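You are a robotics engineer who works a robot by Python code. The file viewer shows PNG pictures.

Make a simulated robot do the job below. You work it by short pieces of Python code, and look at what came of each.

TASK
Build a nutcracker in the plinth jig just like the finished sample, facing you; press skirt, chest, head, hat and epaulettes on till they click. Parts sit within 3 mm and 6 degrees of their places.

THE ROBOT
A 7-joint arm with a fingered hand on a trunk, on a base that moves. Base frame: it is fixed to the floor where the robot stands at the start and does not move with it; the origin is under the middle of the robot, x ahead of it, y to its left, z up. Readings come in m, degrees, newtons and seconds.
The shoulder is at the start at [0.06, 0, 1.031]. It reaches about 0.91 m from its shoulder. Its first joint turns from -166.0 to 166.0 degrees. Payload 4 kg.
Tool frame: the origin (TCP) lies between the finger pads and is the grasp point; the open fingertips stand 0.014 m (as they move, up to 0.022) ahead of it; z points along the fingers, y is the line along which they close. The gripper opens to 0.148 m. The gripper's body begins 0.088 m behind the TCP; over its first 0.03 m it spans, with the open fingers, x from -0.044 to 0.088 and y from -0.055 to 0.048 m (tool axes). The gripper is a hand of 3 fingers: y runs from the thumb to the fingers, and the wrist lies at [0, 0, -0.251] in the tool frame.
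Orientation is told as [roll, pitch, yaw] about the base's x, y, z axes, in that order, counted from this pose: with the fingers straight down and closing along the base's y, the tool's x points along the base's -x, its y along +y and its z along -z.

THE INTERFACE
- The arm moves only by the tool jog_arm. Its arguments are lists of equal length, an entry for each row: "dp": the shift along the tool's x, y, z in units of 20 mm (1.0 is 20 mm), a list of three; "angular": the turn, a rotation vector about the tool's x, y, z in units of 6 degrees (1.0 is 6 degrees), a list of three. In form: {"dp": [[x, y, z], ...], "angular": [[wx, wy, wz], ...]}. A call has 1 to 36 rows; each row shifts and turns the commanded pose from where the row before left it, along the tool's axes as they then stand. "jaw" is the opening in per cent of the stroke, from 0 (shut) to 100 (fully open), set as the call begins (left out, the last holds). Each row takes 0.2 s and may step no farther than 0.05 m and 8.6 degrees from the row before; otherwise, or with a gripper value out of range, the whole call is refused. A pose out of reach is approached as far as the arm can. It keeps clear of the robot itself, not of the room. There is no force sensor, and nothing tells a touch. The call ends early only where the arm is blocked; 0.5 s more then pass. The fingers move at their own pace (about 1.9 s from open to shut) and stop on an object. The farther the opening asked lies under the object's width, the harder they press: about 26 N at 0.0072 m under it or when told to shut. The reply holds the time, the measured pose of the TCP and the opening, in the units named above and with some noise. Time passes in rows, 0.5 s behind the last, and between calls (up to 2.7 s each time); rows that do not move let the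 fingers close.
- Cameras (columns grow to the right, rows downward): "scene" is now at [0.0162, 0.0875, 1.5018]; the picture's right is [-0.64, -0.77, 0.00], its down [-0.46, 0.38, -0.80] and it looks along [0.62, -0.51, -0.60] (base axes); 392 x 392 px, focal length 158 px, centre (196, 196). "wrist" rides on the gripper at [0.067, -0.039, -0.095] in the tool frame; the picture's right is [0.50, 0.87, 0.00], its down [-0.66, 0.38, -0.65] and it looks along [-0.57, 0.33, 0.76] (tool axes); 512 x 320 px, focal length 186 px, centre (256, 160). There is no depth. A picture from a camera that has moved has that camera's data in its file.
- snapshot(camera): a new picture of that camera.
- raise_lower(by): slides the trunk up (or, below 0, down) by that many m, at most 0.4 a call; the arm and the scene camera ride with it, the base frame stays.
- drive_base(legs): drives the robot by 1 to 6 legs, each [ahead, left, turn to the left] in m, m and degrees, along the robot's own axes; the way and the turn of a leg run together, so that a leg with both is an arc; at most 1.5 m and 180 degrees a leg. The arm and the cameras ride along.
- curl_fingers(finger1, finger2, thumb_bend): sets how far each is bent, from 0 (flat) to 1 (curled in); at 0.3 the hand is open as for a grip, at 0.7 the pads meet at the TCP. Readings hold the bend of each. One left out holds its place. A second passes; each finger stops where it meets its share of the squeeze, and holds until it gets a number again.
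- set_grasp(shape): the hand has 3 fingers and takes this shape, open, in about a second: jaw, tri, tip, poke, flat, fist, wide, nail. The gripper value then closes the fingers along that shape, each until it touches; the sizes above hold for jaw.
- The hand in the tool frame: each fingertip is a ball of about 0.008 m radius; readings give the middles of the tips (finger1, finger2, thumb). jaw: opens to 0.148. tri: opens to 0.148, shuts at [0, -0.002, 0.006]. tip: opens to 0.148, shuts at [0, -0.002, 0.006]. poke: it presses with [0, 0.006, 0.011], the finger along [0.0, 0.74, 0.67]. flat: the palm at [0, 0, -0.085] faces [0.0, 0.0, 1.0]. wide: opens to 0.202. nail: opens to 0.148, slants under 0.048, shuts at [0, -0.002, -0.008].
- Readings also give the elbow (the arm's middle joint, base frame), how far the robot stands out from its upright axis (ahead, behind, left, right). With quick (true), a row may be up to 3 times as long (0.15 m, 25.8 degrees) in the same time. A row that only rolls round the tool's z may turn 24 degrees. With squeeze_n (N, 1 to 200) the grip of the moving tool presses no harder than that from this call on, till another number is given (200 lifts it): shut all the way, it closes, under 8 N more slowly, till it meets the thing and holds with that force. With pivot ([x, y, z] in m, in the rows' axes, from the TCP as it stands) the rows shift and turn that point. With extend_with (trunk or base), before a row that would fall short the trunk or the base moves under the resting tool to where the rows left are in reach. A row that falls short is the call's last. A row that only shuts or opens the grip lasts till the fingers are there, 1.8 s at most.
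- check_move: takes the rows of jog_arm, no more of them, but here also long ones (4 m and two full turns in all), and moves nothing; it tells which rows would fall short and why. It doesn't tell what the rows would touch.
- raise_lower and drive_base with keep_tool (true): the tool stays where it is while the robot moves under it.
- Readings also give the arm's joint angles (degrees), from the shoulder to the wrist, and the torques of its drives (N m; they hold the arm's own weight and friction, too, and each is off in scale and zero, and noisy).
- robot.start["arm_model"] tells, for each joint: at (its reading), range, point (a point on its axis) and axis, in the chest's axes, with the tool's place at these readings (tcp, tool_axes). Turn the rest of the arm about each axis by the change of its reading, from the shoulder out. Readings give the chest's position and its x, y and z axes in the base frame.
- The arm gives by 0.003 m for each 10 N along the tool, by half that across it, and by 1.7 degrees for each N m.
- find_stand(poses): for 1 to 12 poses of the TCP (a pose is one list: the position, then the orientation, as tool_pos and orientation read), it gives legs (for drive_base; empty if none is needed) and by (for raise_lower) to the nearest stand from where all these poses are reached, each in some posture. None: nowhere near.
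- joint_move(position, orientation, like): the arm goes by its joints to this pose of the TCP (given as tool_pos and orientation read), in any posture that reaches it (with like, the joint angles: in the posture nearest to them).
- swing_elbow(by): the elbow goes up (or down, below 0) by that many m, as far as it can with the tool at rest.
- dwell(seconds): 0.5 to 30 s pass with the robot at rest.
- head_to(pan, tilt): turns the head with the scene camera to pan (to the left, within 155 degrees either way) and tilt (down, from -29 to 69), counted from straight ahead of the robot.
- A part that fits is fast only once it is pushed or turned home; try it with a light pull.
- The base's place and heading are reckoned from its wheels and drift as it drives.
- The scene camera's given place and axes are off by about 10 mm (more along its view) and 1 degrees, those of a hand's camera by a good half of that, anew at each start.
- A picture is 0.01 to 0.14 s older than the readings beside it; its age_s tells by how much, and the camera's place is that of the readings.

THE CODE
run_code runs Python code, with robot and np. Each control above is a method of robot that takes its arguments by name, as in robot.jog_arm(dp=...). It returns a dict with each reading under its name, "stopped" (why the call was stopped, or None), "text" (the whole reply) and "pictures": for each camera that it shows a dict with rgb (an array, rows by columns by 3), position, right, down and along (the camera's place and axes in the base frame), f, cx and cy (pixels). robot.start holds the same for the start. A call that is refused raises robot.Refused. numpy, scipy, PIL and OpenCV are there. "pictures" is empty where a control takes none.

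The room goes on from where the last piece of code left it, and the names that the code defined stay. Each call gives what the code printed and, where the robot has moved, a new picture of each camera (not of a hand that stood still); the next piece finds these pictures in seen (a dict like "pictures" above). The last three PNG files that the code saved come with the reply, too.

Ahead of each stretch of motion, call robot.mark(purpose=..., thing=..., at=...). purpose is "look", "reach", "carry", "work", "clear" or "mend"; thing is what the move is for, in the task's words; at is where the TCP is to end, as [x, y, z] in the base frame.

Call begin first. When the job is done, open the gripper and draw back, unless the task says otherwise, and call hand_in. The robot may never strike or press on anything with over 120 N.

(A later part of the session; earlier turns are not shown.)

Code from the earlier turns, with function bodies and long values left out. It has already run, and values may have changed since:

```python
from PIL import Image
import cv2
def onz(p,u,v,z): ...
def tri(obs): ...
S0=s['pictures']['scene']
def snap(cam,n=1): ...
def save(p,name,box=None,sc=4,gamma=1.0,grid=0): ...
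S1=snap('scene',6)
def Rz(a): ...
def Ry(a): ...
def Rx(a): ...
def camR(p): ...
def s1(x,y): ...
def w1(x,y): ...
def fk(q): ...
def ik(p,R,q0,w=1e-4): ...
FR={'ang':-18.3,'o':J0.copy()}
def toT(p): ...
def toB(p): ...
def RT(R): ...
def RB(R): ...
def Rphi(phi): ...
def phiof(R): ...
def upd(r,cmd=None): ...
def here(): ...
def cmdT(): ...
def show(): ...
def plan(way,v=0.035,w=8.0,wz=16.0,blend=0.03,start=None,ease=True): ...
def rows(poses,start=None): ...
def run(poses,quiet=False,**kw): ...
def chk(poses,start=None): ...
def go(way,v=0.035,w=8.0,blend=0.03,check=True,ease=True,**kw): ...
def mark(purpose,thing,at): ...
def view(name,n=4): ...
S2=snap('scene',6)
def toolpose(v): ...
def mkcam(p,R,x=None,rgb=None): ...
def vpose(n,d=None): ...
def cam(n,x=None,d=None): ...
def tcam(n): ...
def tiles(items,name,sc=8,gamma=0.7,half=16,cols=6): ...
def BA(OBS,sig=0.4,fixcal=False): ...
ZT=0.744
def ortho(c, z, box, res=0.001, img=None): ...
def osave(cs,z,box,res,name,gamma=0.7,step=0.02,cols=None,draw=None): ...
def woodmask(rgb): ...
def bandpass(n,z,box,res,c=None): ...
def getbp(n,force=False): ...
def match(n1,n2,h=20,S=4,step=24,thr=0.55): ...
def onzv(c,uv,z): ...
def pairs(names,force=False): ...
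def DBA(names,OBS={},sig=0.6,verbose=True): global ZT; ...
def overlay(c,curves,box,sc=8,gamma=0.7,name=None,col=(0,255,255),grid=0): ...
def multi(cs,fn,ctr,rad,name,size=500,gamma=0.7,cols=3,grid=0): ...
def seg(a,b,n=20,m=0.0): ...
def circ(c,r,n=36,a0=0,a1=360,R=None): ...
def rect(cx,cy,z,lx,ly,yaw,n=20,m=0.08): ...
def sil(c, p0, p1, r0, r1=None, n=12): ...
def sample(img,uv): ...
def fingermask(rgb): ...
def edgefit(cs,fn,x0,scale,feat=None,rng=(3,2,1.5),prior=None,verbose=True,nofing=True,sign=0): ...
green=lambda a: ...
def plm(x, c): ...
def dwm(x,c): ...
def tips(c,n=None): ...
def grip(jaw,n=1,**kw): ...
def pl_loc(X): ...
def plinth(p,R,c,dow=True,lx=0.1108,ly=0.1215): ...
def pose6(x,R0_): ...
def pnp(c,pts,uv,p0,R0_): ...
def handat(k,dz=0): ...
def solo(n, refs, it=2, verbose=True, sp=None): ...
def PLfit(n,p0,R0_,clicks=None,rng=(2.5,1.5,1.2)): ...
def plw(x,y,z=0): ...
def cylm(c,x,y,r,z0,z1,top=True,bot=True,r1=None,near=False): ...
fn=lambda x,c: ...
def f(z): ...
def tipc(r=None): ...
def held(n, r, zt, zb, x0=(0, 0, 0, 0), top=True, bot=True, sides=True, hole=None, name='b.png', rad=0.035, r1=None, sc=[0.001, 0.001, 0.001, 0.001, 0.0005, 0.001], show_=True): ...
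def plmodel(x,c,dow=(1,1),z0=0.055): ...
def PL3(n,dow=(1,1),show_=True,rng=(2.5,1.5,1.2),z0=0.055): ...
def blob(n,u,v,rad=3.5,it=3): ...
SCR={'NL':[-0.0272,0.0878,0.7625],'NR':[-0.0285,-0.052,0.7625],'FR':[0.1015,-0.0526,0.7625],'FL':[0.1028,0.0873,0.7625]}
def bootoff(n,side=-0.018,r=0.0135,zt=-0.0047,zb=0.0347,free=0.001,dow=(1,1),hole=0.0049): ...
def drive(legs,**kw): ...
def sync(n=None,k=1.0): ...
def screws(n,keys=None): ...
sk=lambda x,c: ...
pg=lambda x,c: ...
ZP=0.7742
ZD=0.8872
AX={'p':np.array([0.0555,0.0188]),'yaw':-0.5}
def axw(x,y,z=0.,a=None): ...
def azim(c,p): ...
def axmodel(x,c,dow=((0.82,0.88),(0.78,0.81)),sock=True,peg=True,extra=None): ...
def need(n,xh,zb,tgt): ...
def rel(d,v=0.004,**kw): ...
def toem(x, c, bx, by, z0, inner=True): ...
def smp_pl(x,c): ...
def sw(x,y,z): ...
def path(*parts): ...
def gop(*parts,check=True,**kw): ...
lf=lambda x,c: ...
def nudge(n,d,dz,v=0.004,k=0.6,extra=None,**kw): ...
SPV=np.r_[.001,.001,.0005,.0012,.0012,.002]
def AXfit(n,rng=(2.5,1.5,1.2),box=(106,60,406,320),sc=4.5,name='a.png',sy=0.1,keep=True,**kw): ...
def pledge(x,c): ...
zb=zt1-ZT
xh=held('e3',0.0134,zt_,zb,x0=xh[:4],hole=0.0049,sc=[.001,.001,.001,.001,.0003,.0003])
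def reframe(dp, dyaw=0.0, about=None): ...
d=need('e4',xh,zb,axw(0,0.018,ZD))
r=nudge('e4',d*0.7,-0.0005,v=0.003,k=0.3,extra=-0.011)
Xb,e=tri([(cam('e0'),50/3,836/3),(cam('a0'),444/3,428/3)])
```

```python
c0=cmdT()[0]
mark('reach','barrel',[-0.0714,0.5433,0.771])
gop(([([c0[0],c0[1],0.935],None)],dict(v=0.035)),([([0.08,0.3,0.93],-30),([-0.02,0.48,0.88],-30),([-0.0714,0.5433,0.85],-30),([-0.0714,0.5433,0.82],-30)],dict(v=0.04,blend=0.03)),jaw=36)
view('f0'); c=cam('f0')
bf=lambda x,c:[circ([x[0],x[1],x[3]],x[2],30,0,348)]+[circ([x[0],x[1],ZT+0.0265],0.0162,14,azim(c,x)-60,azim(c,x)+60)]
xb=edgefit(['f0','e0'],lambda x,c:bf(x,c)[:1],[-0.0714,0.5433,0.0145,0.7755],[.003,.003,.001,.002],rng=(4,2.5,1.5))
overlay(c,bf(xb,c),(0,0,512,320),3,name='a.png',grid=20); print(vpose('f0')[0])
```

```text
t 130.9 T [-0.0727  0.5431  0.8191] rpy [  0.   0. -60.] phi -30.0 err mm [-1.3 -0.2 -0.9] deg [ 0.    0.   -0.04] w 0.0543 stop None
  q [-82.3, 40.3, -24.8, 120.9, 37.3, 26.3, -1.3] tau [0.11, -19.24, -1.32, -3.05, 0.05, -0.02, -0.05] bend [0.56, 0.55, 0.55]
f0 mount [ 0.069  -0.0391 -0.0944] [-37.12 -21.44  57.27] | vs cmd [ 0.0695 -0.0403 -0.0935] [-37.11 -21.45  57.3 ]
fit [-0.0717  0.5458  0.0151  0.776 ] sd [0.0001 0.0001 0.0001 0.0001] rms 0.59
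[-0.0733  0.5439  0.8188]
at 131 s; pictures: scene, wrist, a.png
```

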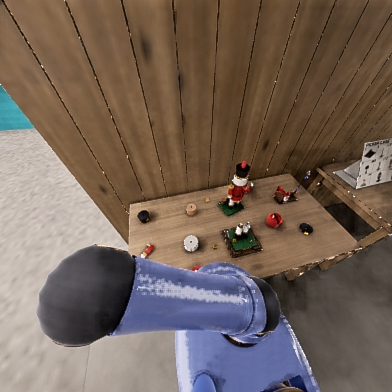

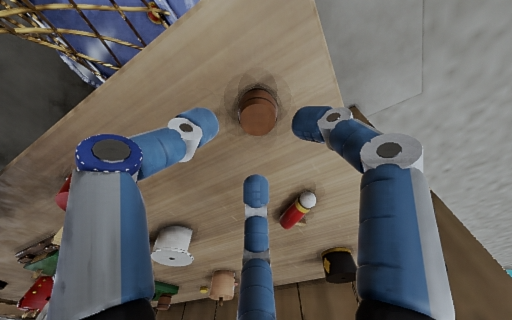

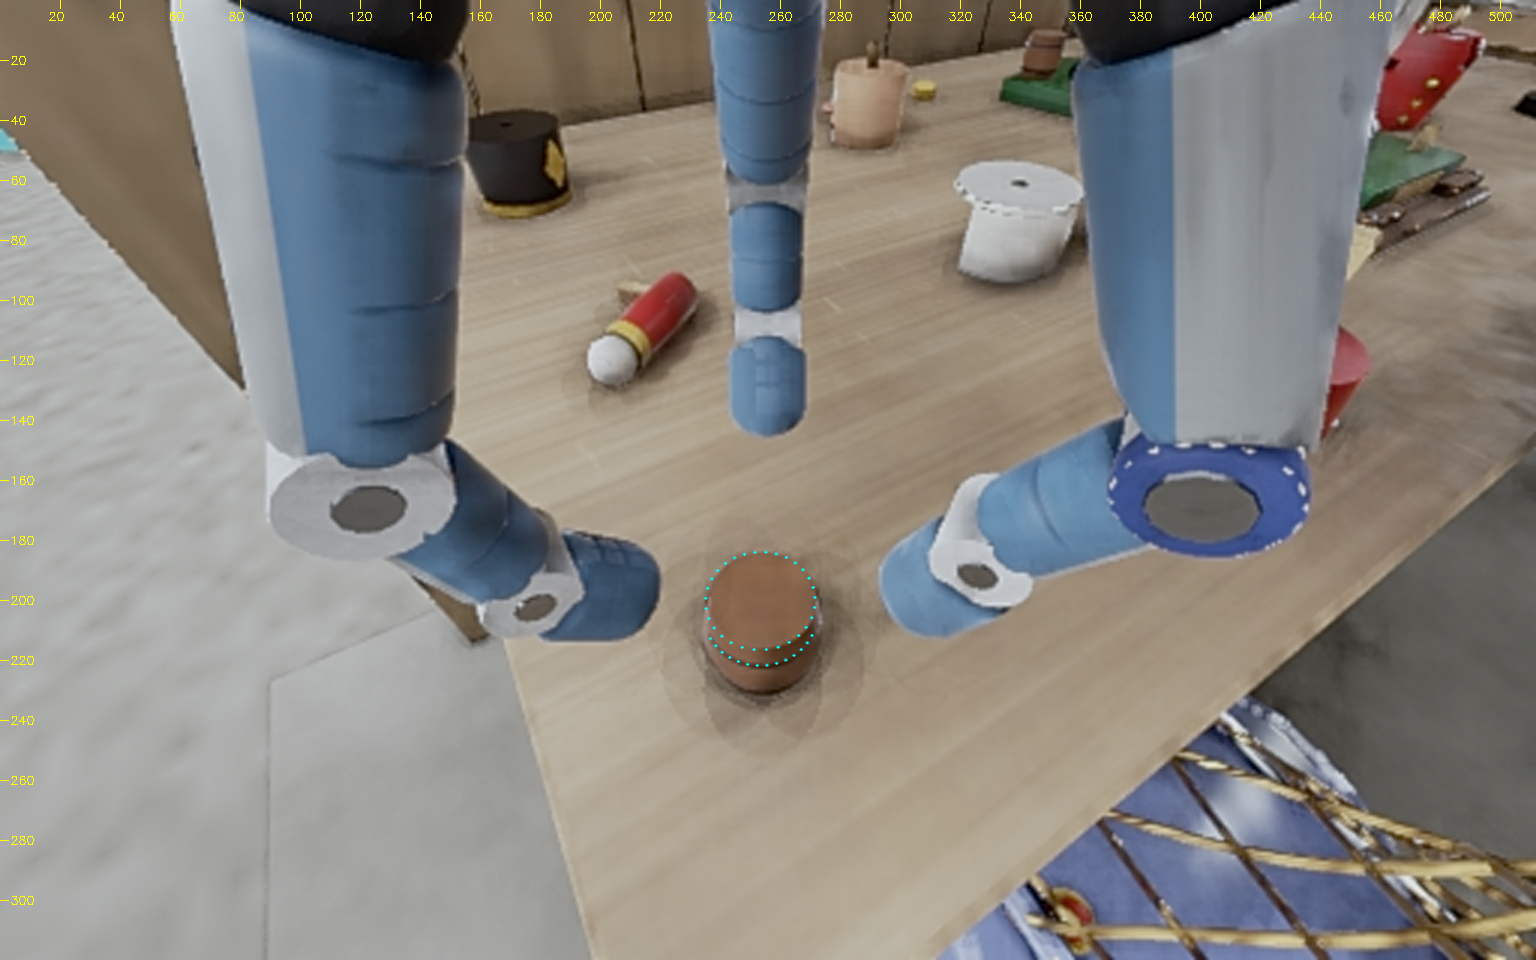

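```python
go([([-0.0714,0.5452,0.768],-30)],v=0.02)
grip(0,squeeze_n=12); view('f1'); zt1=vpose('f1')[0][2]; zb=zt1-ZT; zt_=zt1-0.776
def heldtop(n,r,zt,x0=(0,0),name='b.png',rad=0.035,a=(0,348),sz=0.0003,sr=0.0003,extra=None):
    c=tcam(n); fn=lambda x,c:[circ([x[0],x[1],zt+x[3]],r+x[2],30,*a)]+(extra(x,c) if extra else [])
    x=edgefit([c],fn,[*x0,0,0],[.002,.002,sr,sz],rng=(3,2,1.2))
    if name: multi([c],lambda c:fn(x,c),[0,0,zt+0.01],rad,name,size=700)
    return x
xt=heldtop('f1',0.015,zt_,name=None); print(tipc(),zt1)
g=axw(-0.0546,-0.0383); mark('carry','barrel',[g[0],g[1],0.80]); g=g-Rphi(-30)@[xt[0],xt[1],0]
c0=cmdT()[0]
gop(([([c0[0],c0[1],0.84],-30),([0.0,0.47,0.90],-30),([0.08,0.3,0.945],-30),([0.03,0.05,0.95],-30),([g[0],g[1],0.945],-30)],dict(v=0.04,blend=0.03)),([([g[0],g[1],0.7905+zb+0.006],-30)],dict(v=0.025)))
view('f2'); solo('f2',['a1','c5','e3','e5'],sp=SPV)
xt=heldtop('f2',0.015,zt_,x0=xt[:2]); print(tipc())
overlay(cam('f2'),axmodel([*AX['p'],AX['yaw']],cam('f2'),dow=((0.872,0.882),(0.872,0.882))),(0,0,512,320),3,name='a.png',grid=20)
```

```text
t 132.2 T [-0.0736  0.5448  0.7685] rpy [  0.    0.  -59.9] phi -29.9 err mm [-2.2 -0.4  0.5] deg [0.   0.   0.06] w 0.0543 stop None
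  q [-77.5, 47.8, -18.9, 118.7, 43.2, 20.3, -6.7] tau [0.16, -20.89, -1.12, -2.35, 0.07, -0.03, -0.06] bend [0.56, 0.55, 0.55]
t 133.7 T [-0.0737  0.5448  0.7688] rpy [  0.    0.  -59.9] phi -29.9 err mm [-2.3 -0.4  0.8] deg [0.   0.   0.06] w 0.0322 stop None
  q [-77.4, 47.7, -18.8, 118.8, 43.2, 20.2, -6.8] tau [-0.09, -19.68, -1.26, -2.9, -0.06, 0.06, -0.04] bend [0.64, 0.62, 0.61]
  tips [[0.0165, 0.0104, 0.0049], [-0.0207, 0.0116, 0.0048], [0.0003, -0.023, 0.0053]]
f1 mount [ 0.0668 -0.0381 -0.0948] [-36.99 -21.45  57.4 ] | vs cmd [ 0.0676 -0.0404 -0.0956] [-37.   -21.43  57.34]
fit [-0.0029 -0.0006  0.0001 -0.0001] sd [0.0003 0.0002 0.0001 0.0003] rms 0.49
(array([-0.0025, -0.001 ]), np.float64(0.022156937382656016)) 0.7686830854525867
t 139.5 T [ 0.0007 -0.0164  0.8239] rpy [  0.    0.1 -59.9] phi -29.9 err mm [0.5 0.1 1. ] deg [0.09 0.05 0.06] w 0.0318 stop None
  q [14.9, 36.7, -28.7, 130.4, 46.8, 23.2, -112.8] tau [0.1, -17.27, -1.24, -2.5, 0.04, -0.08, -0.06] bend [0.64, 0.62, 0.61]
f2 mount [ 0.0678 -0.0384 -0.0944] [-37.08 -21.32  57.3 ] | vs cmd [ 0.0675 -0.038  -0.0955] [-37.04 -21.21  57.28]
f2 matches [('a1', 58), ('c5', 42), ('e3', 97), ('e5', 74)] d [ 0.15 -0.09  0.41] [-0.08 -0.01 -0.02] rms 0.22 pose [ 0.0009 -0.0161  0.824 ]
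fit [-0.0027 -0.0005  0.0002 -0.    ] sd [0.0003 0.0001 0.0001 0.0003] rms 0.46
(array([-0.0023, -0.0004]), np.float64(0.021681220603858197))
at 140 s; pictures: scene, wrist, b.png, a.png
```

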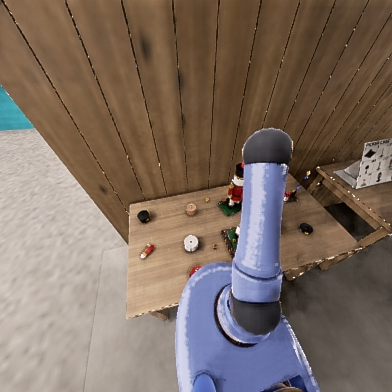

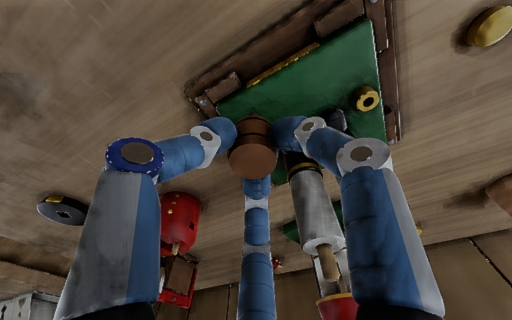

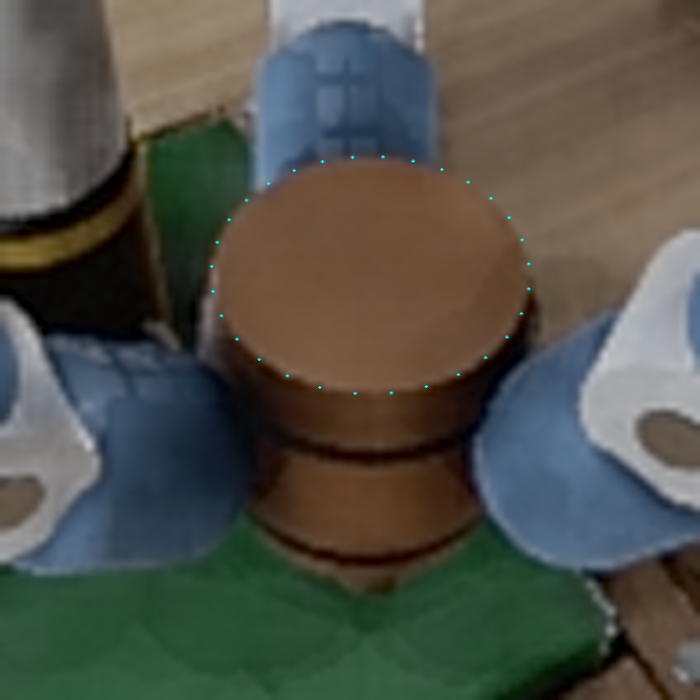

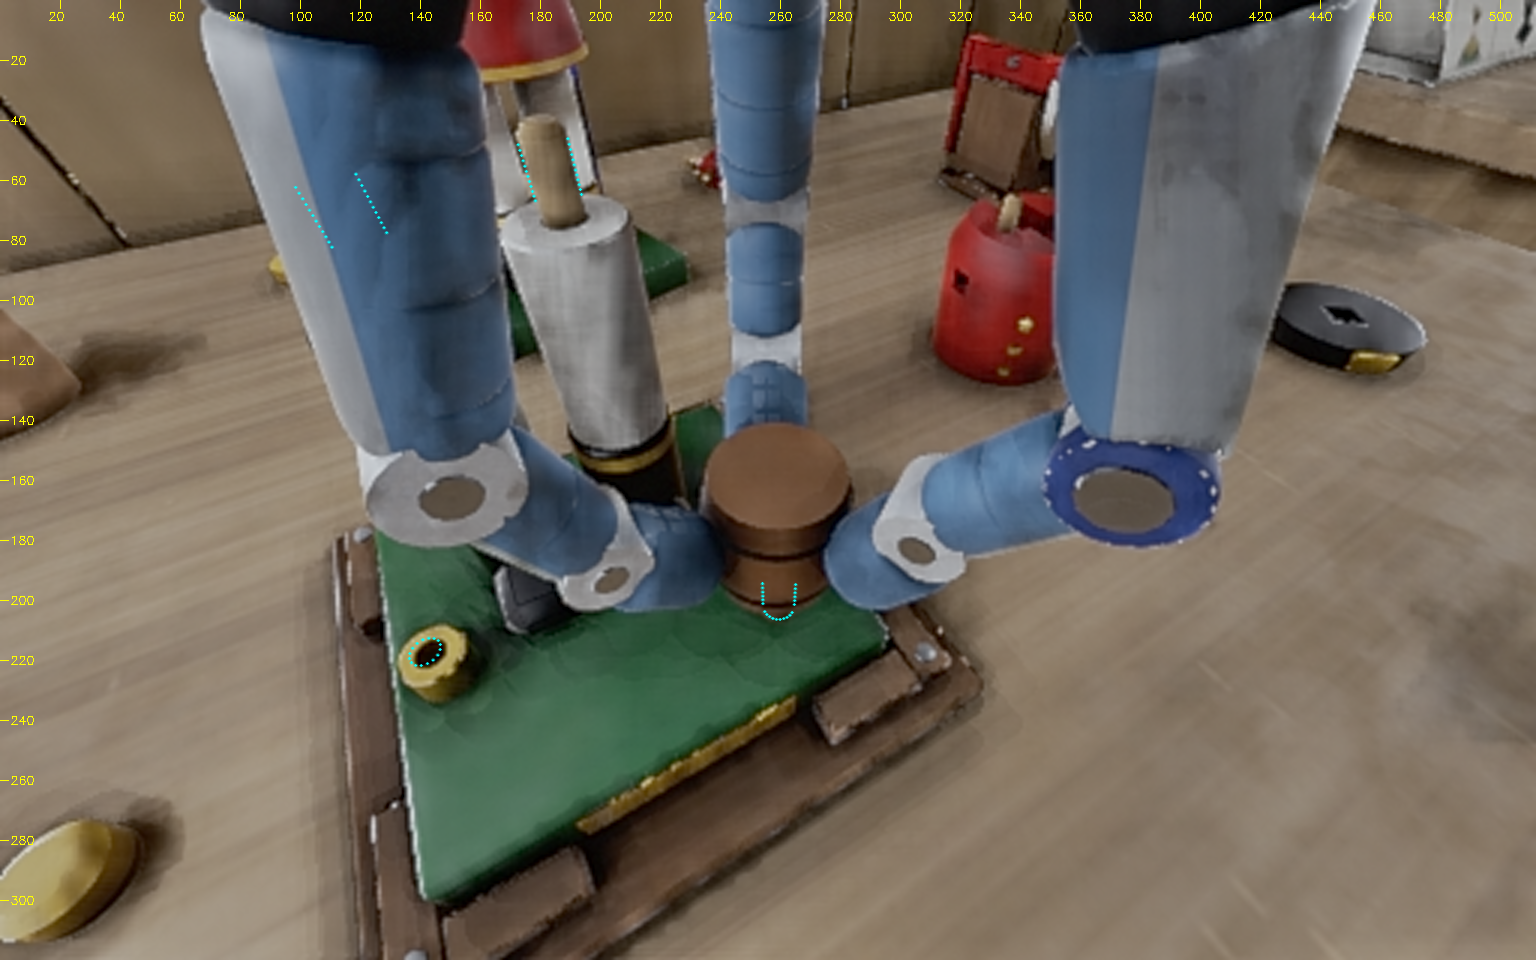

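```python
c5=cam('d5'); c5=dict(c5); c5['position']=c5['position']+[0.0002,0.001,0]
Pg,e=tri([(cam('e5'),106+1070/4.5,60+762/4.5),(c5,106+610/4.5,60+977/4.5)]); print(Pg,e,axw(-0.0546,-0.0383))
AXfit('f2',dow=((0.872,0.882),None),peg=False,name=None,keep=False)
c=tcam('f2'); fnb=lambda x,c:[circ([x[0],x[1],zb-0.0005],0.0148,12,-70,10)]
xb2=edgefit([c],fnb,xt[:2],[.001,.001],rng=(2,1.2))
multi([c],lambda c:fnb(xb2,c),[0,0,0.01],0.03,'b.png',size=700)
pt,Rt=vpose('f2'); print(pt+Rt@[xt[0],xt[1],zt_],pt+Rt@[xb2[0],xb2[1],zb])
```

```text
[ 0.0007 -0.0193  0.7889] [array([-0., -0.]), array([-0.,  0.])] [ 0.0012 -0.0193  0.    ]
fit [ 0.0553  0.0185 -0.7497] sd [0.0002 0.0001 0.0984] rms 0.78
fit [-0.003  -0.0001] sd [0.0001 0.0002] rms 0.44
[ 0.0018 -0.0186  0.8313] [ 0.0023 -0.0187  0.7976]
at 140 s; pictures: b.png
```

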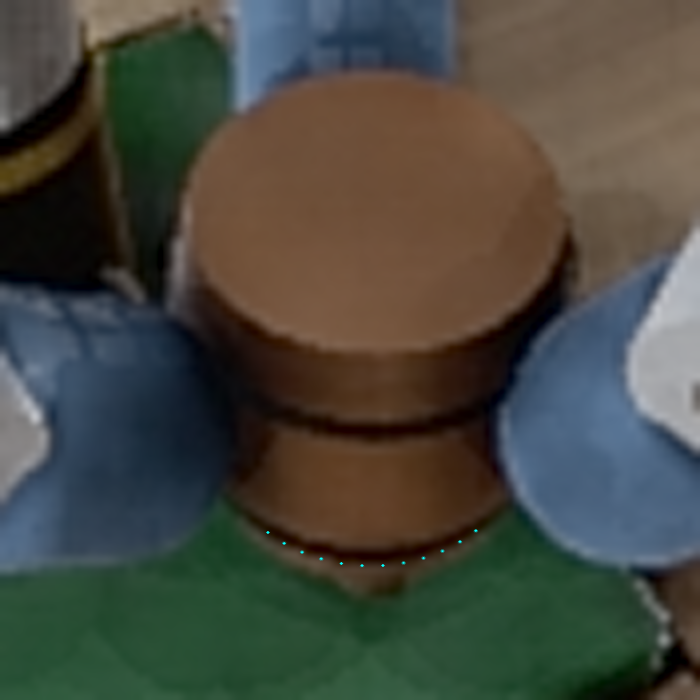

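```python
d=np.array([-0.0014,-0.0006,0])
r=nudge('f2',d,-0.005,v=0.003,k=0.4,extra=-0.010)
e=here()[0]-cmdT()[0]
if e[2]<0.002 and r['joint torques'][1]<-15.5:
    c0=cmdT()[0]
    r=go([([c0[0],c0[1],ZP+zb-0.0008],None)],v=0.004)
view('f3'); solo('f3',['a1','e5','f2'],sp=SPV)
xt=heldtop('f3',0.015,zt_,x0=xt[:2],sz=0.001); pt,Rt=vpose('f3'); print(pt+Rt@[xt[0],xt[1],zt_+xt[3]],'seated top would be',ZP+0.776-ZT)
```

```text
t 141.1 T [-0.0003 -0.0175  0.8085] rpy [  0.1   0.  -59.9] phi -29.9 err mm [ 0.6 -0.6  0.6] deg [ 0.05 -0.09  0.06] w 0.0317 stop None
  q [18.2, 38.6, -25.1, 130.2, 49.3, 20.6, -115.6] tau [0.14, -16.72, -1.34, -1.92, -0.11, -0.03, -0.06] bend [0.64, 0.62, 0.61]
t 142.2 T [-0.0015 -0.0173  0.8004] rpy [  0.    0.  -59.9] phi -29.9 err mm [-0.6 -0.3  0.6] deg [0.   0.   0.06] w 0.0312 stop None
  q [19.7, 39.8, -23.3, 129.9, 50.4, 19.3, -116.6] tau [0.02, -17.05, -1.09, -2.11, 0.01, 0.09, -0.07] bend [0.64, 0.62, 0.61]
f3 mount [ 0.0682 -0.0363 -0.0944] [-37.06 -21.44  57.24] | vs cmd [ 0.0682 -0.0371 -0.095 ] [-37.07 -21.42  57.18]
f3 matches [('a1', 49), ('e5', 68), ('f2', 121)] d [0.06 0.15 0.42] [ 0.05 -0.04 -0.04] rms 0.24 pose [-0.0007 -0.0161  0.8005]
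fit [-0.0025 -0.0004  0.0001 -0.0002] sd [0.0006 0.0004 0.0001 0.0008] rms 0.43
[ 0.0002 -0.0184  0.8081] seated top would be 0.8079440882072715
at 142 s; pictures: scene, wrist, b.png
```

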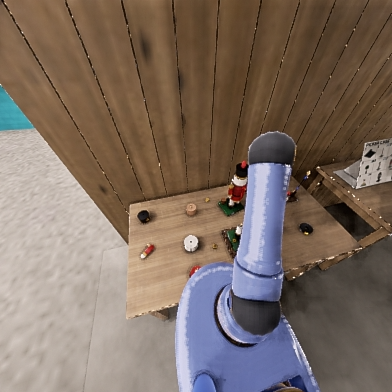

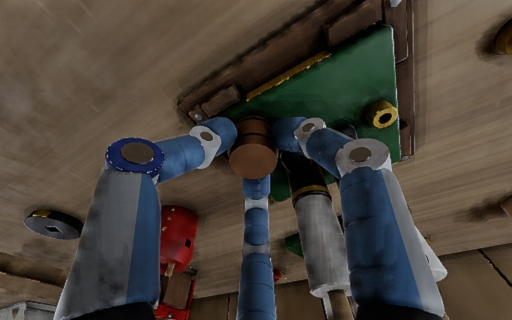

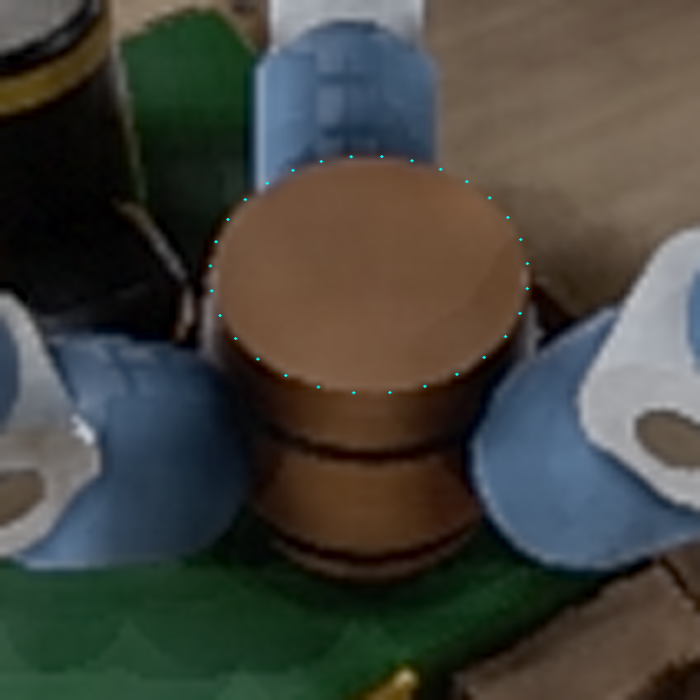

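```python
c0=cmdT()[0]; mark('clear','barrel',[c0[0],c0[1],0.94])
grip(31)
go([([c0[0],c0[1],0.945],None)],v=0.03)
view('f4'); solo('f4',['a1','c2','e3'],sp=SPV)
mark('reach','skirt',[-0.085,0.285,0.77])
r=drive([[0,-0.275,0]],keep_tool=True); print(r['text'])
view('g0'); solo('g0',['a1','c2','e3','f4'],it=3,sp=np.r_[.004,.004,.0005,.0012,.0012,.008]); screws('g0')
overlay(cam('g0'),axmodel([*AX['p'],AX['yaw']],cam('g0'),dow=((0.872,0.882),(0.872,0.882)))+[np.array(v) for v in SCR.values()],(0,0,512,320),3,name='a.png',grid=20)
S4=snap('scene',6); save(S4,'b.png',(40,130,392,330),4.4,0.8,grid=20)
```

```text
t 143.5 T [-0.0015 -0.0171  0.8005] rpy [  0.    0.1 -59.9] phi -29.9 err mm [-0.6 -0.1  0.7] deg [0.09 0.05 0.06] w 0.0463 stop None
  q [19.6, 39.7, -23.3, 129.9, 50.4, 19.3, -116.6] tau [-0.13, -17.37, -1.3, -2.4, -0.06, 0.04, -0.03] bend [0.58, 0.58, 0.57]
  tips [[0.0259, 0.0152, 0.006], [-0.0271, 0.0151, 0.0049], [0.0, -0.0312, 0.0062]]
t 145.2 T [-0.0032 -0.0161  0.9467] rpy [  0.1   0.  -60. ] phi -30.0 err mm [-2.3  0.8  1.7] deg [ 0.05 -0.09 -0.04] w 0.0463 stop None
  q [-5.3, 19.9, -51.9, 129.1, 24.4, 40.8, -93.6] tau [-0.09, -10.94, -1.34, -4.99, -0.12, 0.16, -0.02] bend [0.58, 0.58, 0.57]
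f4 mount [ 0.0668 -0.0367 -0.096 ] [-37.01 -21.4   57.12] | vs cmd [ 0.0686 -0.0383 -0.0976] [-37.1  -21.36  57.18]
f4 matches [('a1', 83), ('c2', 114), ('e3', 127)] d [ 0.   -0.3  -0.05] [-0.   -0.07 -0.06] rms 0.2 pose [-0.0022 -0.016   0.9471]
t 151.1 T [-0.0025 -0.0097  0.9471] rpy [  0.    0.1 -60. ] phi -30.0 err mm [0. 0. 0.] deg [0. 0. 0.] w 0.0463 stop None
  q [-55.3, 3.8, -44.7, 143.5, 4.8, 33.8, -23.1] tau [-0.41, -7.17, -0.1, -4.46, 0.03, 0.04, -0.04] bend [0.58, 0.58, 0.57]
  chest [-0.3205 -0.0625  1.1111] heading 0.07
time_s: 151.1
tool_pos: [0.4846, -0.4533, 0.9471]
orientation: [0.0, 0.1, -78.3]
grip_width: 0.0463
shape: jaw
bend: [0.58, 0.58, 0.57]
fingertips: [[0.0259, 0.0152, 0.006], [-0.0271, 0.0151, 0.0049], [0.0, -0.0312, 0.0062]]
joint angles: [-55.3, 3.8, -44.7, 143.5, 4.8, 33.8, -23.1]
joint torques: [-0.41, -7.17, -0.1, -4.46, 0.03, 0.04, -0.04]
elbow: [0.2736, -0.4142, 1.4458]
trunk travel left (down, up): [-0.547, 0.043]
robot x, y, heading: [0.1651, -0.4027, -18.1]
stands out: [0.382, 0.331, 0.32, 0.304]
chest position: [0.166, -0.4038, 1.1111]
chest axes: [[0.95, -0.3121, 0.0], [0.3121, 0.95, 0.0003], [-0.0001, -0.0003, 1.0]]
head pan, tilt: [-15.0, 48.0]
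g0 mount [ 0.068  -0.0395 -0.095 ] [-37.11 -21.5   57.27] | vs cmd [ 0.068  -0.0395 -0.095 ] [-37.11 -21.5   57.27]
g0 matches [('a1', 61), ('c2', 103), ('e3', 118), ('f4', 160)] d [ 0.97 -1.18 -0.28] [-0.01 -0.06 -0.23] rms 0.21 pose [-0.002  -0.0107  0.9468]
NR [-0.  -0.2] | FR [-0.2 -1.4] | FL [0.3 0.1] |
at 151 s; pictures: scene, wrist, a.png, b.png
```

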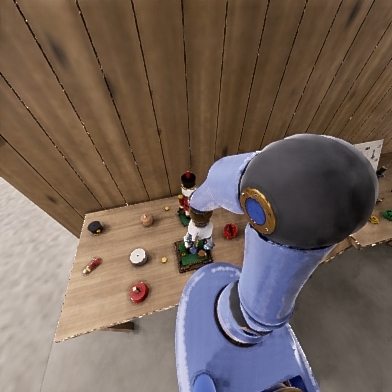

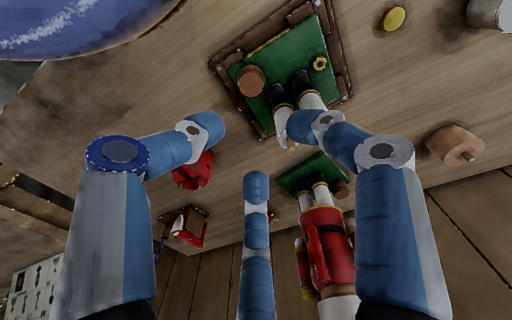

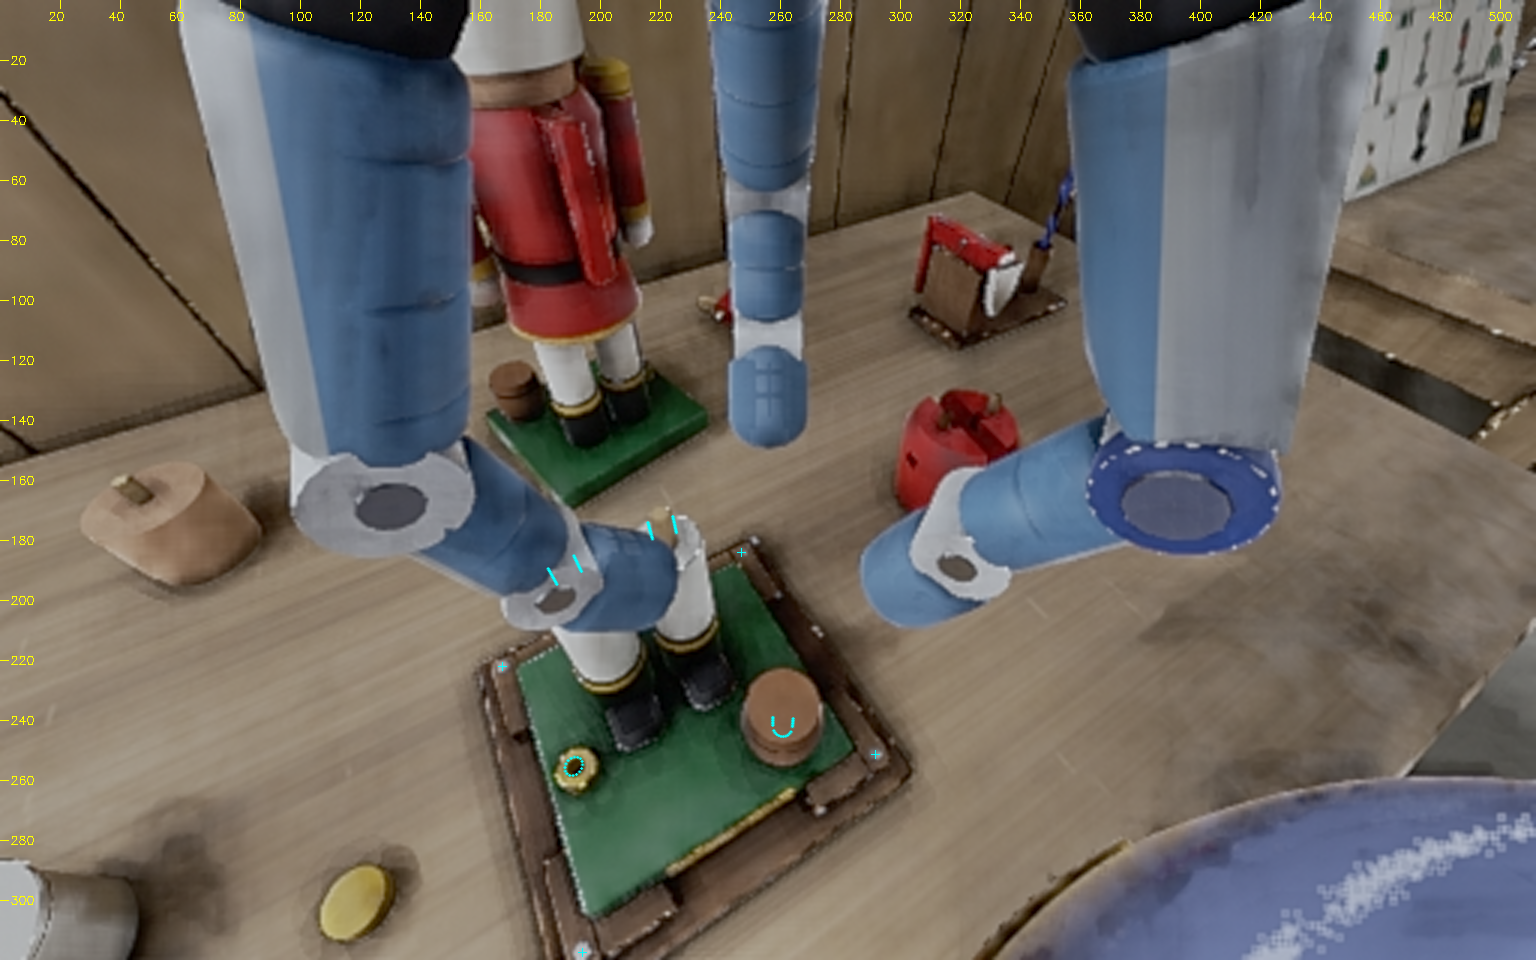

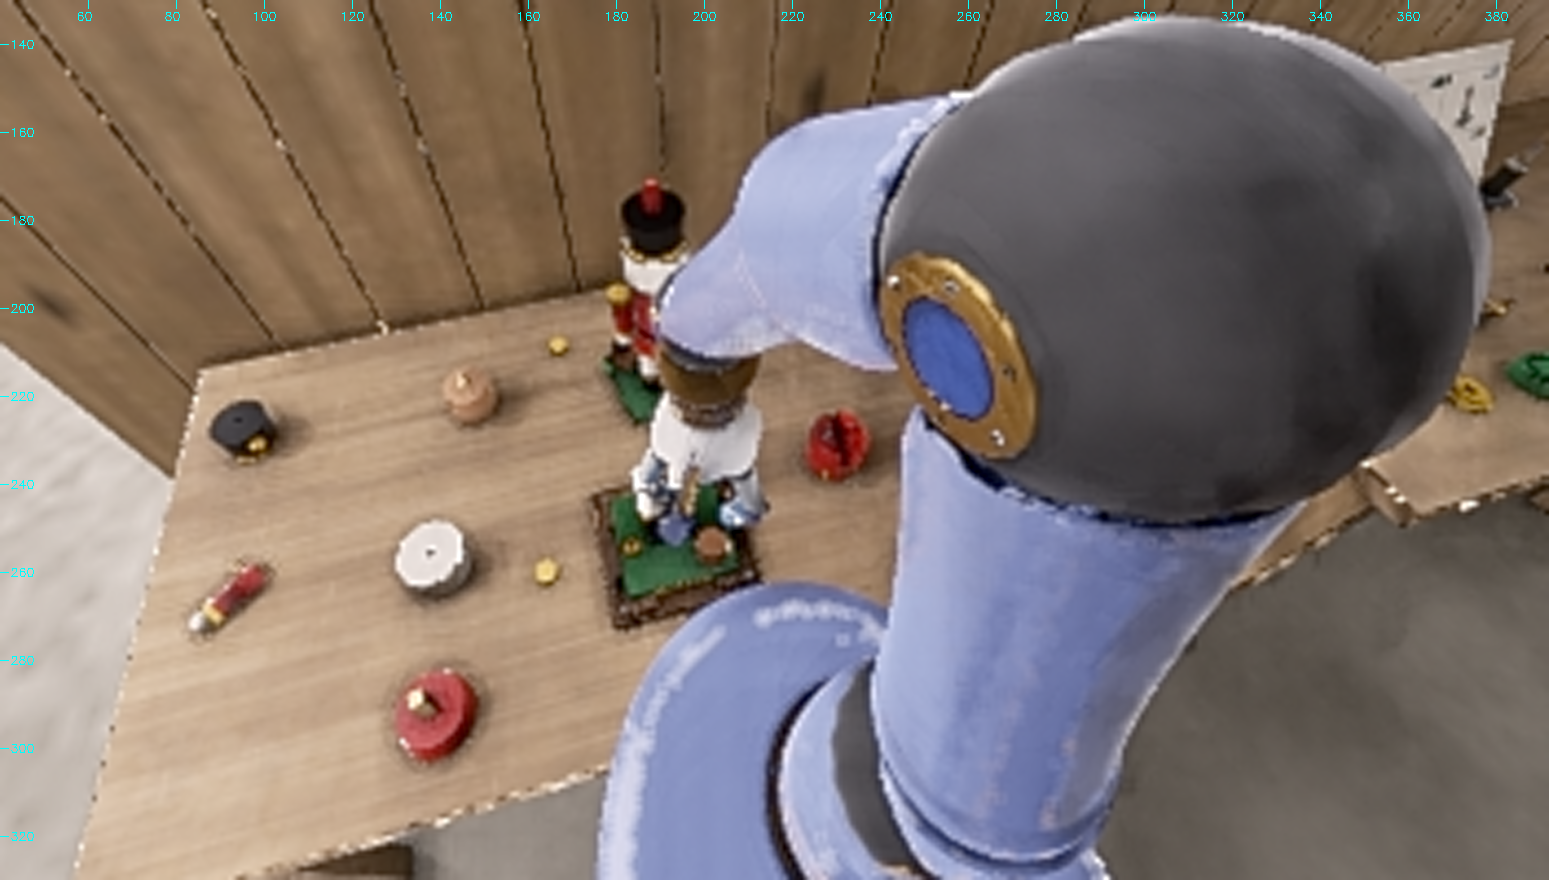

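```python
reframe([0.0007,-0.0011],-0.2)
go([([0.01,0.10,0.945],20),([-0.05,0.22,0.89],85)],v=0.04,blend=0.03,jaw=72); view('g1'); solo('g1',['a1','a0','d2','f0'],sp=SPV)
overlay(cam('g1'),[],(0,0,512,320),3,name='a.png',grid=20)
multi(['g1'],None,[-0.08,0.29,0.77],0.06,'b.png',size=1000,grid=10)
```

```text
t 154.7 T [-0.0508  0.2203  0.8894] rpy [-0.3  0.1 55.2] phi 85.2 err mm [-0.8  0.3 -0.6] deg [-0.25 -0.19  0.16] w 0.1039 stop None
  q [-60.1, 23.2, -7.1, 128.5, 5.1, 28.5, -96.2] tau [0.1, -15.95, -0.11, -3.85, 0.03, -0.08, -0.07] bend [0.42, 0.42, 0.42]
g1 mount [ 0.0667 -0.0384 -0.0947] [-37.04 -21.39  57.33] | vs cmd [ 0.0667 -0.0373 -0.0944] [-36.74 -21.39  57.14]
g1 matches [('a1', 23), ('d2', 43), ('f0', 22)] d [ 0.13 -0.95  0.21] [-0.03 -0.07  0.21] rms 0.5 pose [-0.0507  0.2196  0.8894]
at 155 s; pictures: scene, wrist, a.png, b.png
```

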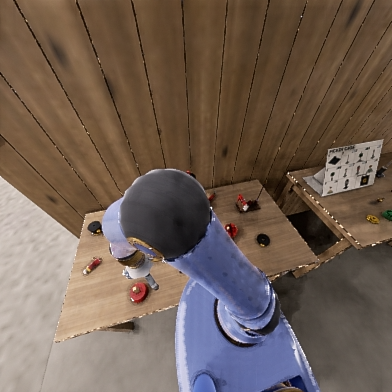

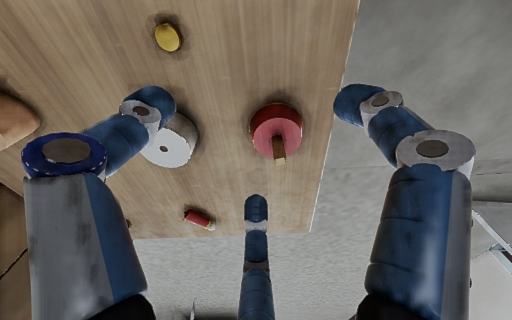

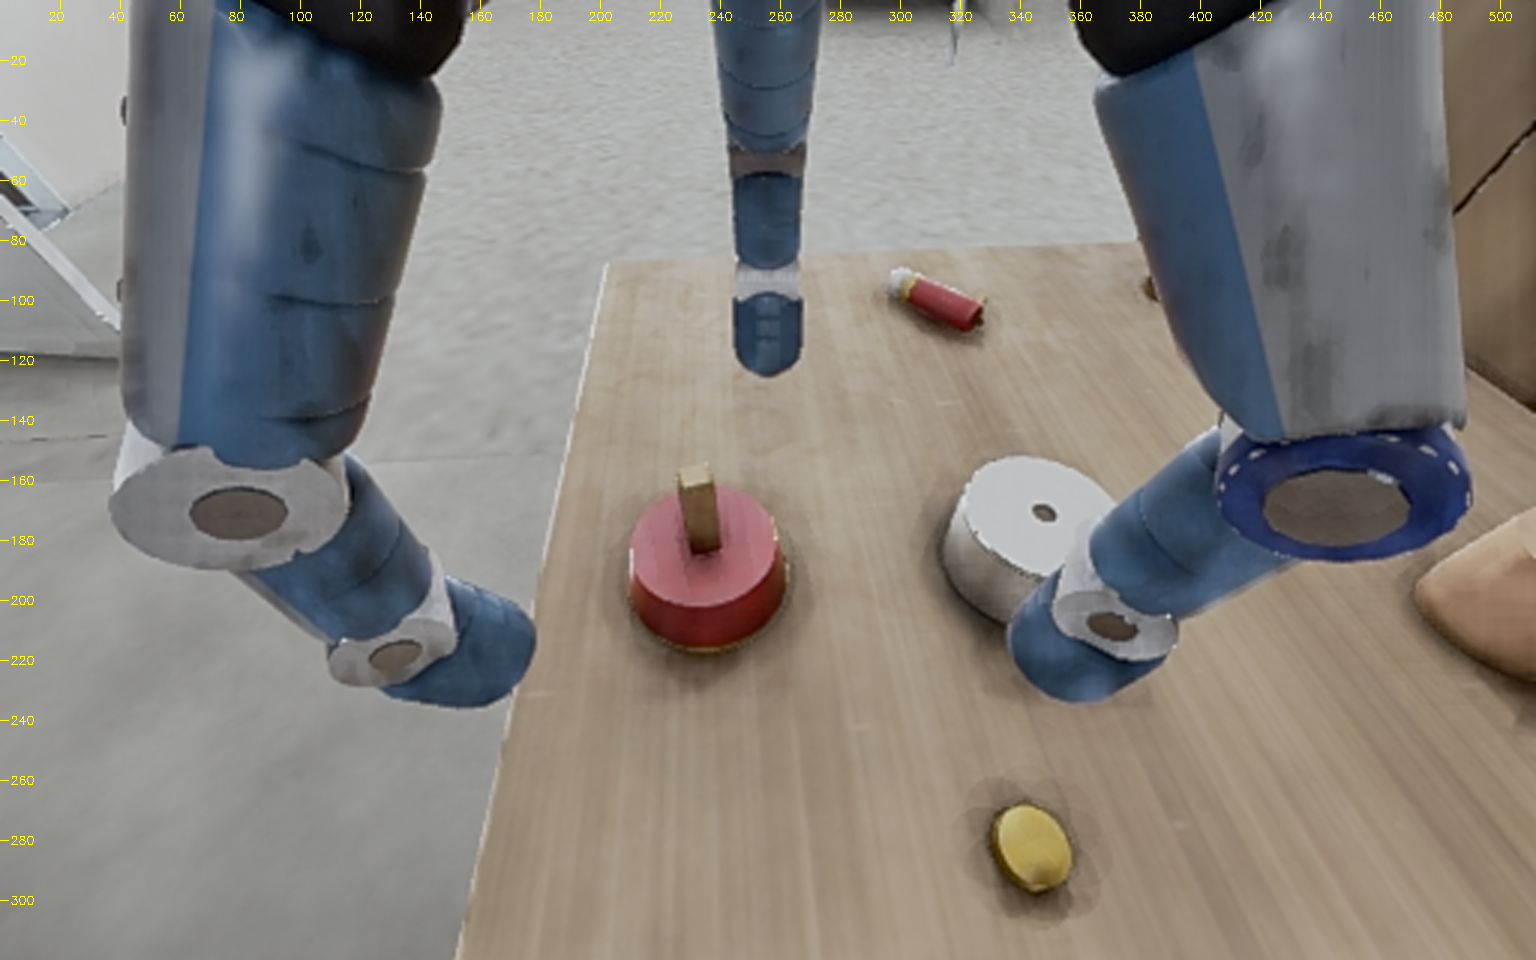

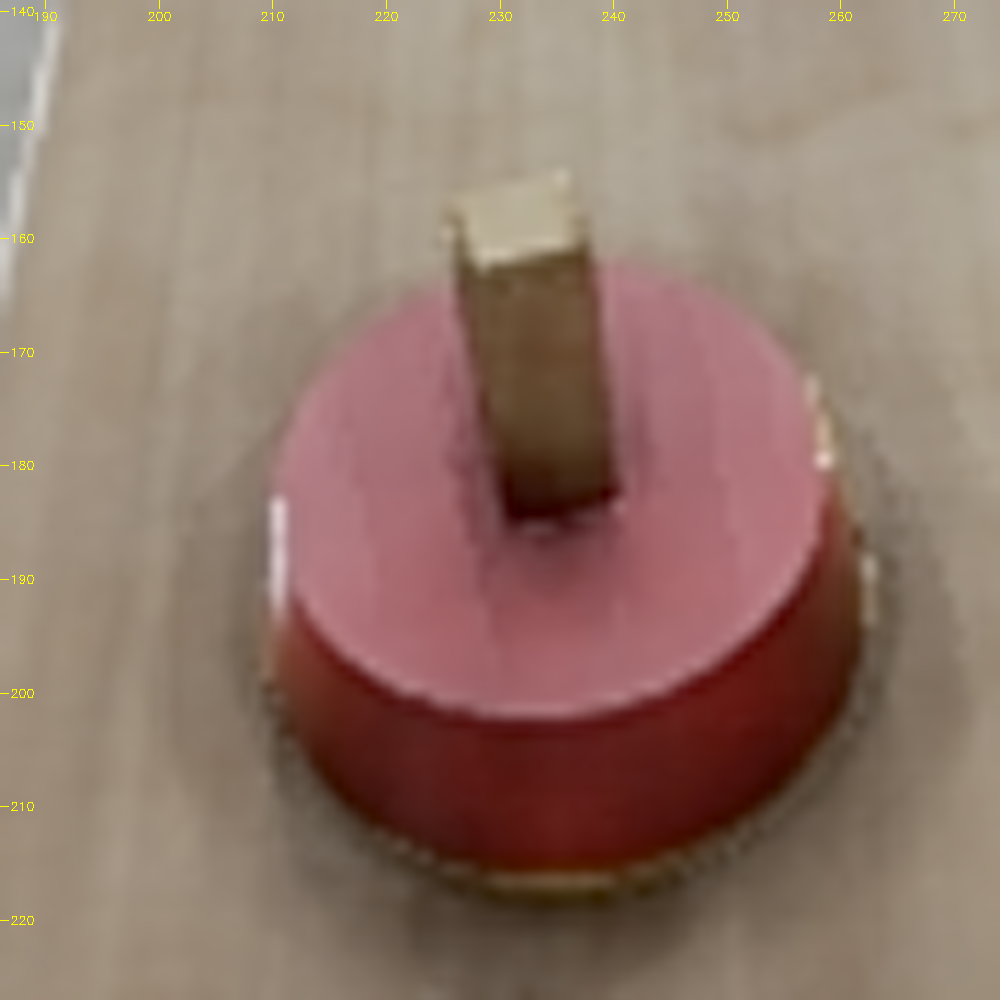

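```python
def skm(x,c):
    a=azim(c,x); return [circ([x[0],x[1],x[3]],x[2],40,0,351),circ([x[0],x[1],ZT+0.001],x[4],20,a-60,a+60)]
xk=edgefit(['g1','a1','d2','a0'],skm,[-0.075,0.29,0.033,0.773,0.04],[.004,.004,.002,.003,.002],rng=(5,3,2,1.5))
def boxedges(c,ctr,lx,ly,yaw,z0,z1,top=True,n=10):
    P=np.array([[1,1],[-1,1],[-1,-1],[1,-1]])*[lx/2,ly/2]@Rz(yaw)[:2,:2].T+ctr[:2]; out=[]
    if top: out+=[seg(np.r_[P[i],z1],np.r_[P[(i+1)%4],z1],n,0.15) for i in range(4)]
    d=np.linalg.norm(P-c['position'][:2],axis=1); far=d.argmax()
    out+=[seg(np.r_[P[i],z0],np.r_[P[i],z1],n*2,0.1) for i in range(4) if i!=far]
    return out
c=cam('g1'); print(tri([(c,231.5,158.5),(cam('a1'),31,231.5)]))
T_=tri([(c,231.5,158.5),(cam('a1'),31,231.5)])[0]
print([np.round(onz(c,u,v,T_[2])*1e3,1)[:2] for u,v in [(228,162.7),(237.7,160.5),(235.7,154.2),(225.6,156.5)]])
pm=lambda x,c:boxedges(c,x[:2],x[2],x[3],x[4],xk[3],x[5])
xq=edgefit(['g1','a1','d2'],pm,[T_[0],T_[1],0.012,0.012,10,T_[2]],[.002,.002,.002,.002,8,.002],rng=(2,1.5,1.2))
multi(['g1','a1','d2'],lambda c:skm(xk,c)+pm(xq,c),[xk[0],xk[1],0.78],0.055,'a.png',size=530)
osave([cam('a3'),cam('a4'),cam('a5')],ZT+0.0105,(-0.04,0.05,-0.41,-0.32),0.00018,'b.png',step=0.01,gamma=0.4)
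```

```text
fit [-0.074   0.292   0.0334  0.7735  0.0381] sd [0.0001 0.0003 0.0001 0.0003 0.0002] rms 0.62
(array([-0.0737,  0.2954,  0.8133]), [array([0.5, 0.6]), array([-0.9,  0.2])])
[array([-78.4, 290. ]), array([-66.7, 292.5]), array([-69. , 303.1]), array([-81.5, 300.3])]
fit [-0.0738  0.2909  0.014   0.0115 11.0845  0.8197] sd [0.0001 0.0003 0.0001 0.0005 0.5649 0.0004] rms 0.47
at 155 s; pictures: a.png, b.png
```

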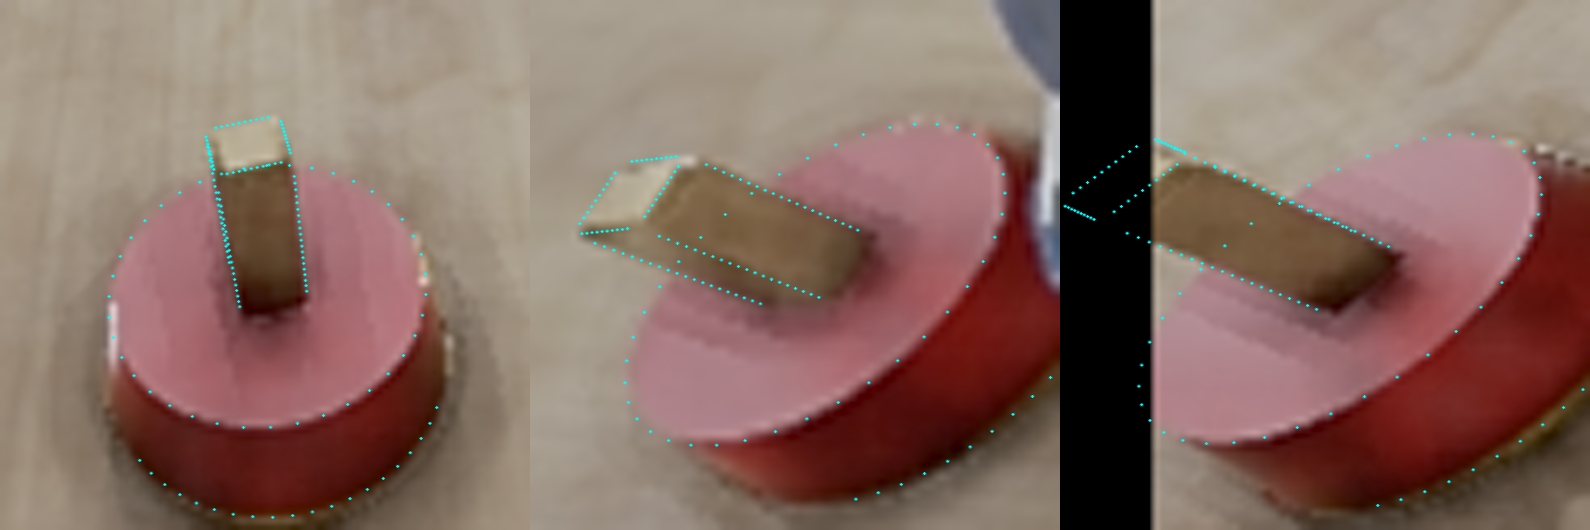

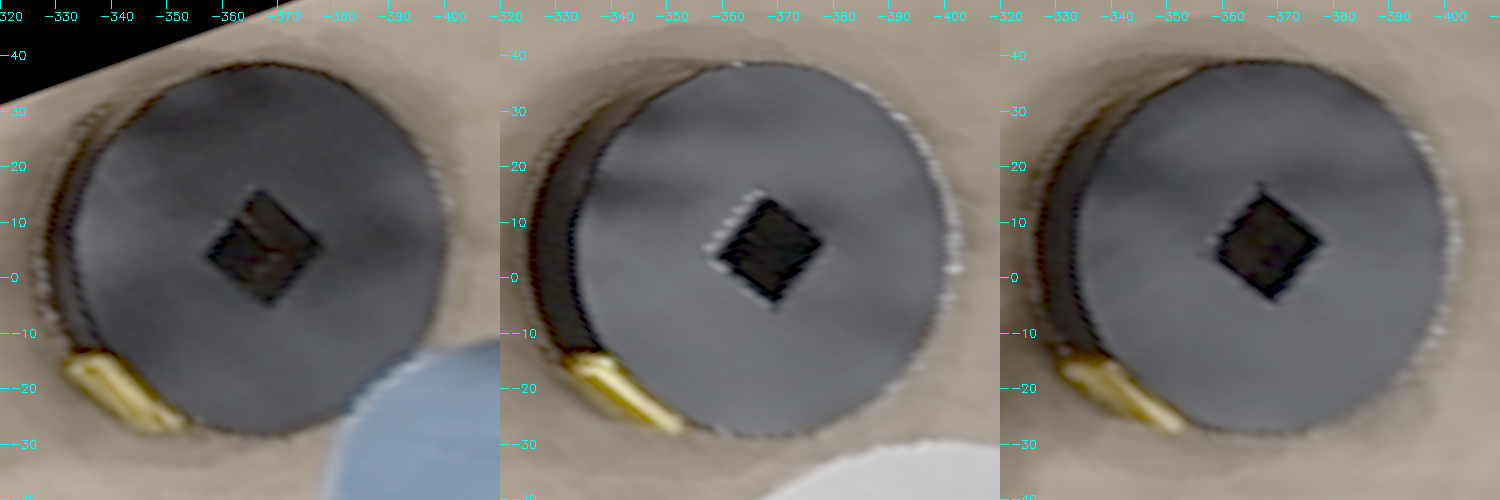

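```python
S4=snap('scene',6)
a=[overlay(cam('f0'),[[xk[0]+0.036*np.cos(t),xk[1]+0.036*np.sin(t),0.757] for t in np.radians([101,191])],(420,80,480,160),8)]
for Sx,(u,v) in [(S0,(176,247)),(S1,(189,237)),(S2,(194,260)),(S4,(139,292))]:
    a.append(cv2.resize(save(Sx,'t.png',(u-12,v-16,u+12,v+16),20,0.7),(480,640)))
Image.fromarray(np.hstack(a[:3])).save('a.png'); Image.fromarray(np.hstack(a[3:])).save('b.png')
multi(['b0','b3','b6','c5','c2','d2'],None,sw(0,0,0.872),0.06,'c.png',size=500)
```

```text
at 155 s; pictures: a.png, b.png, c.png
```

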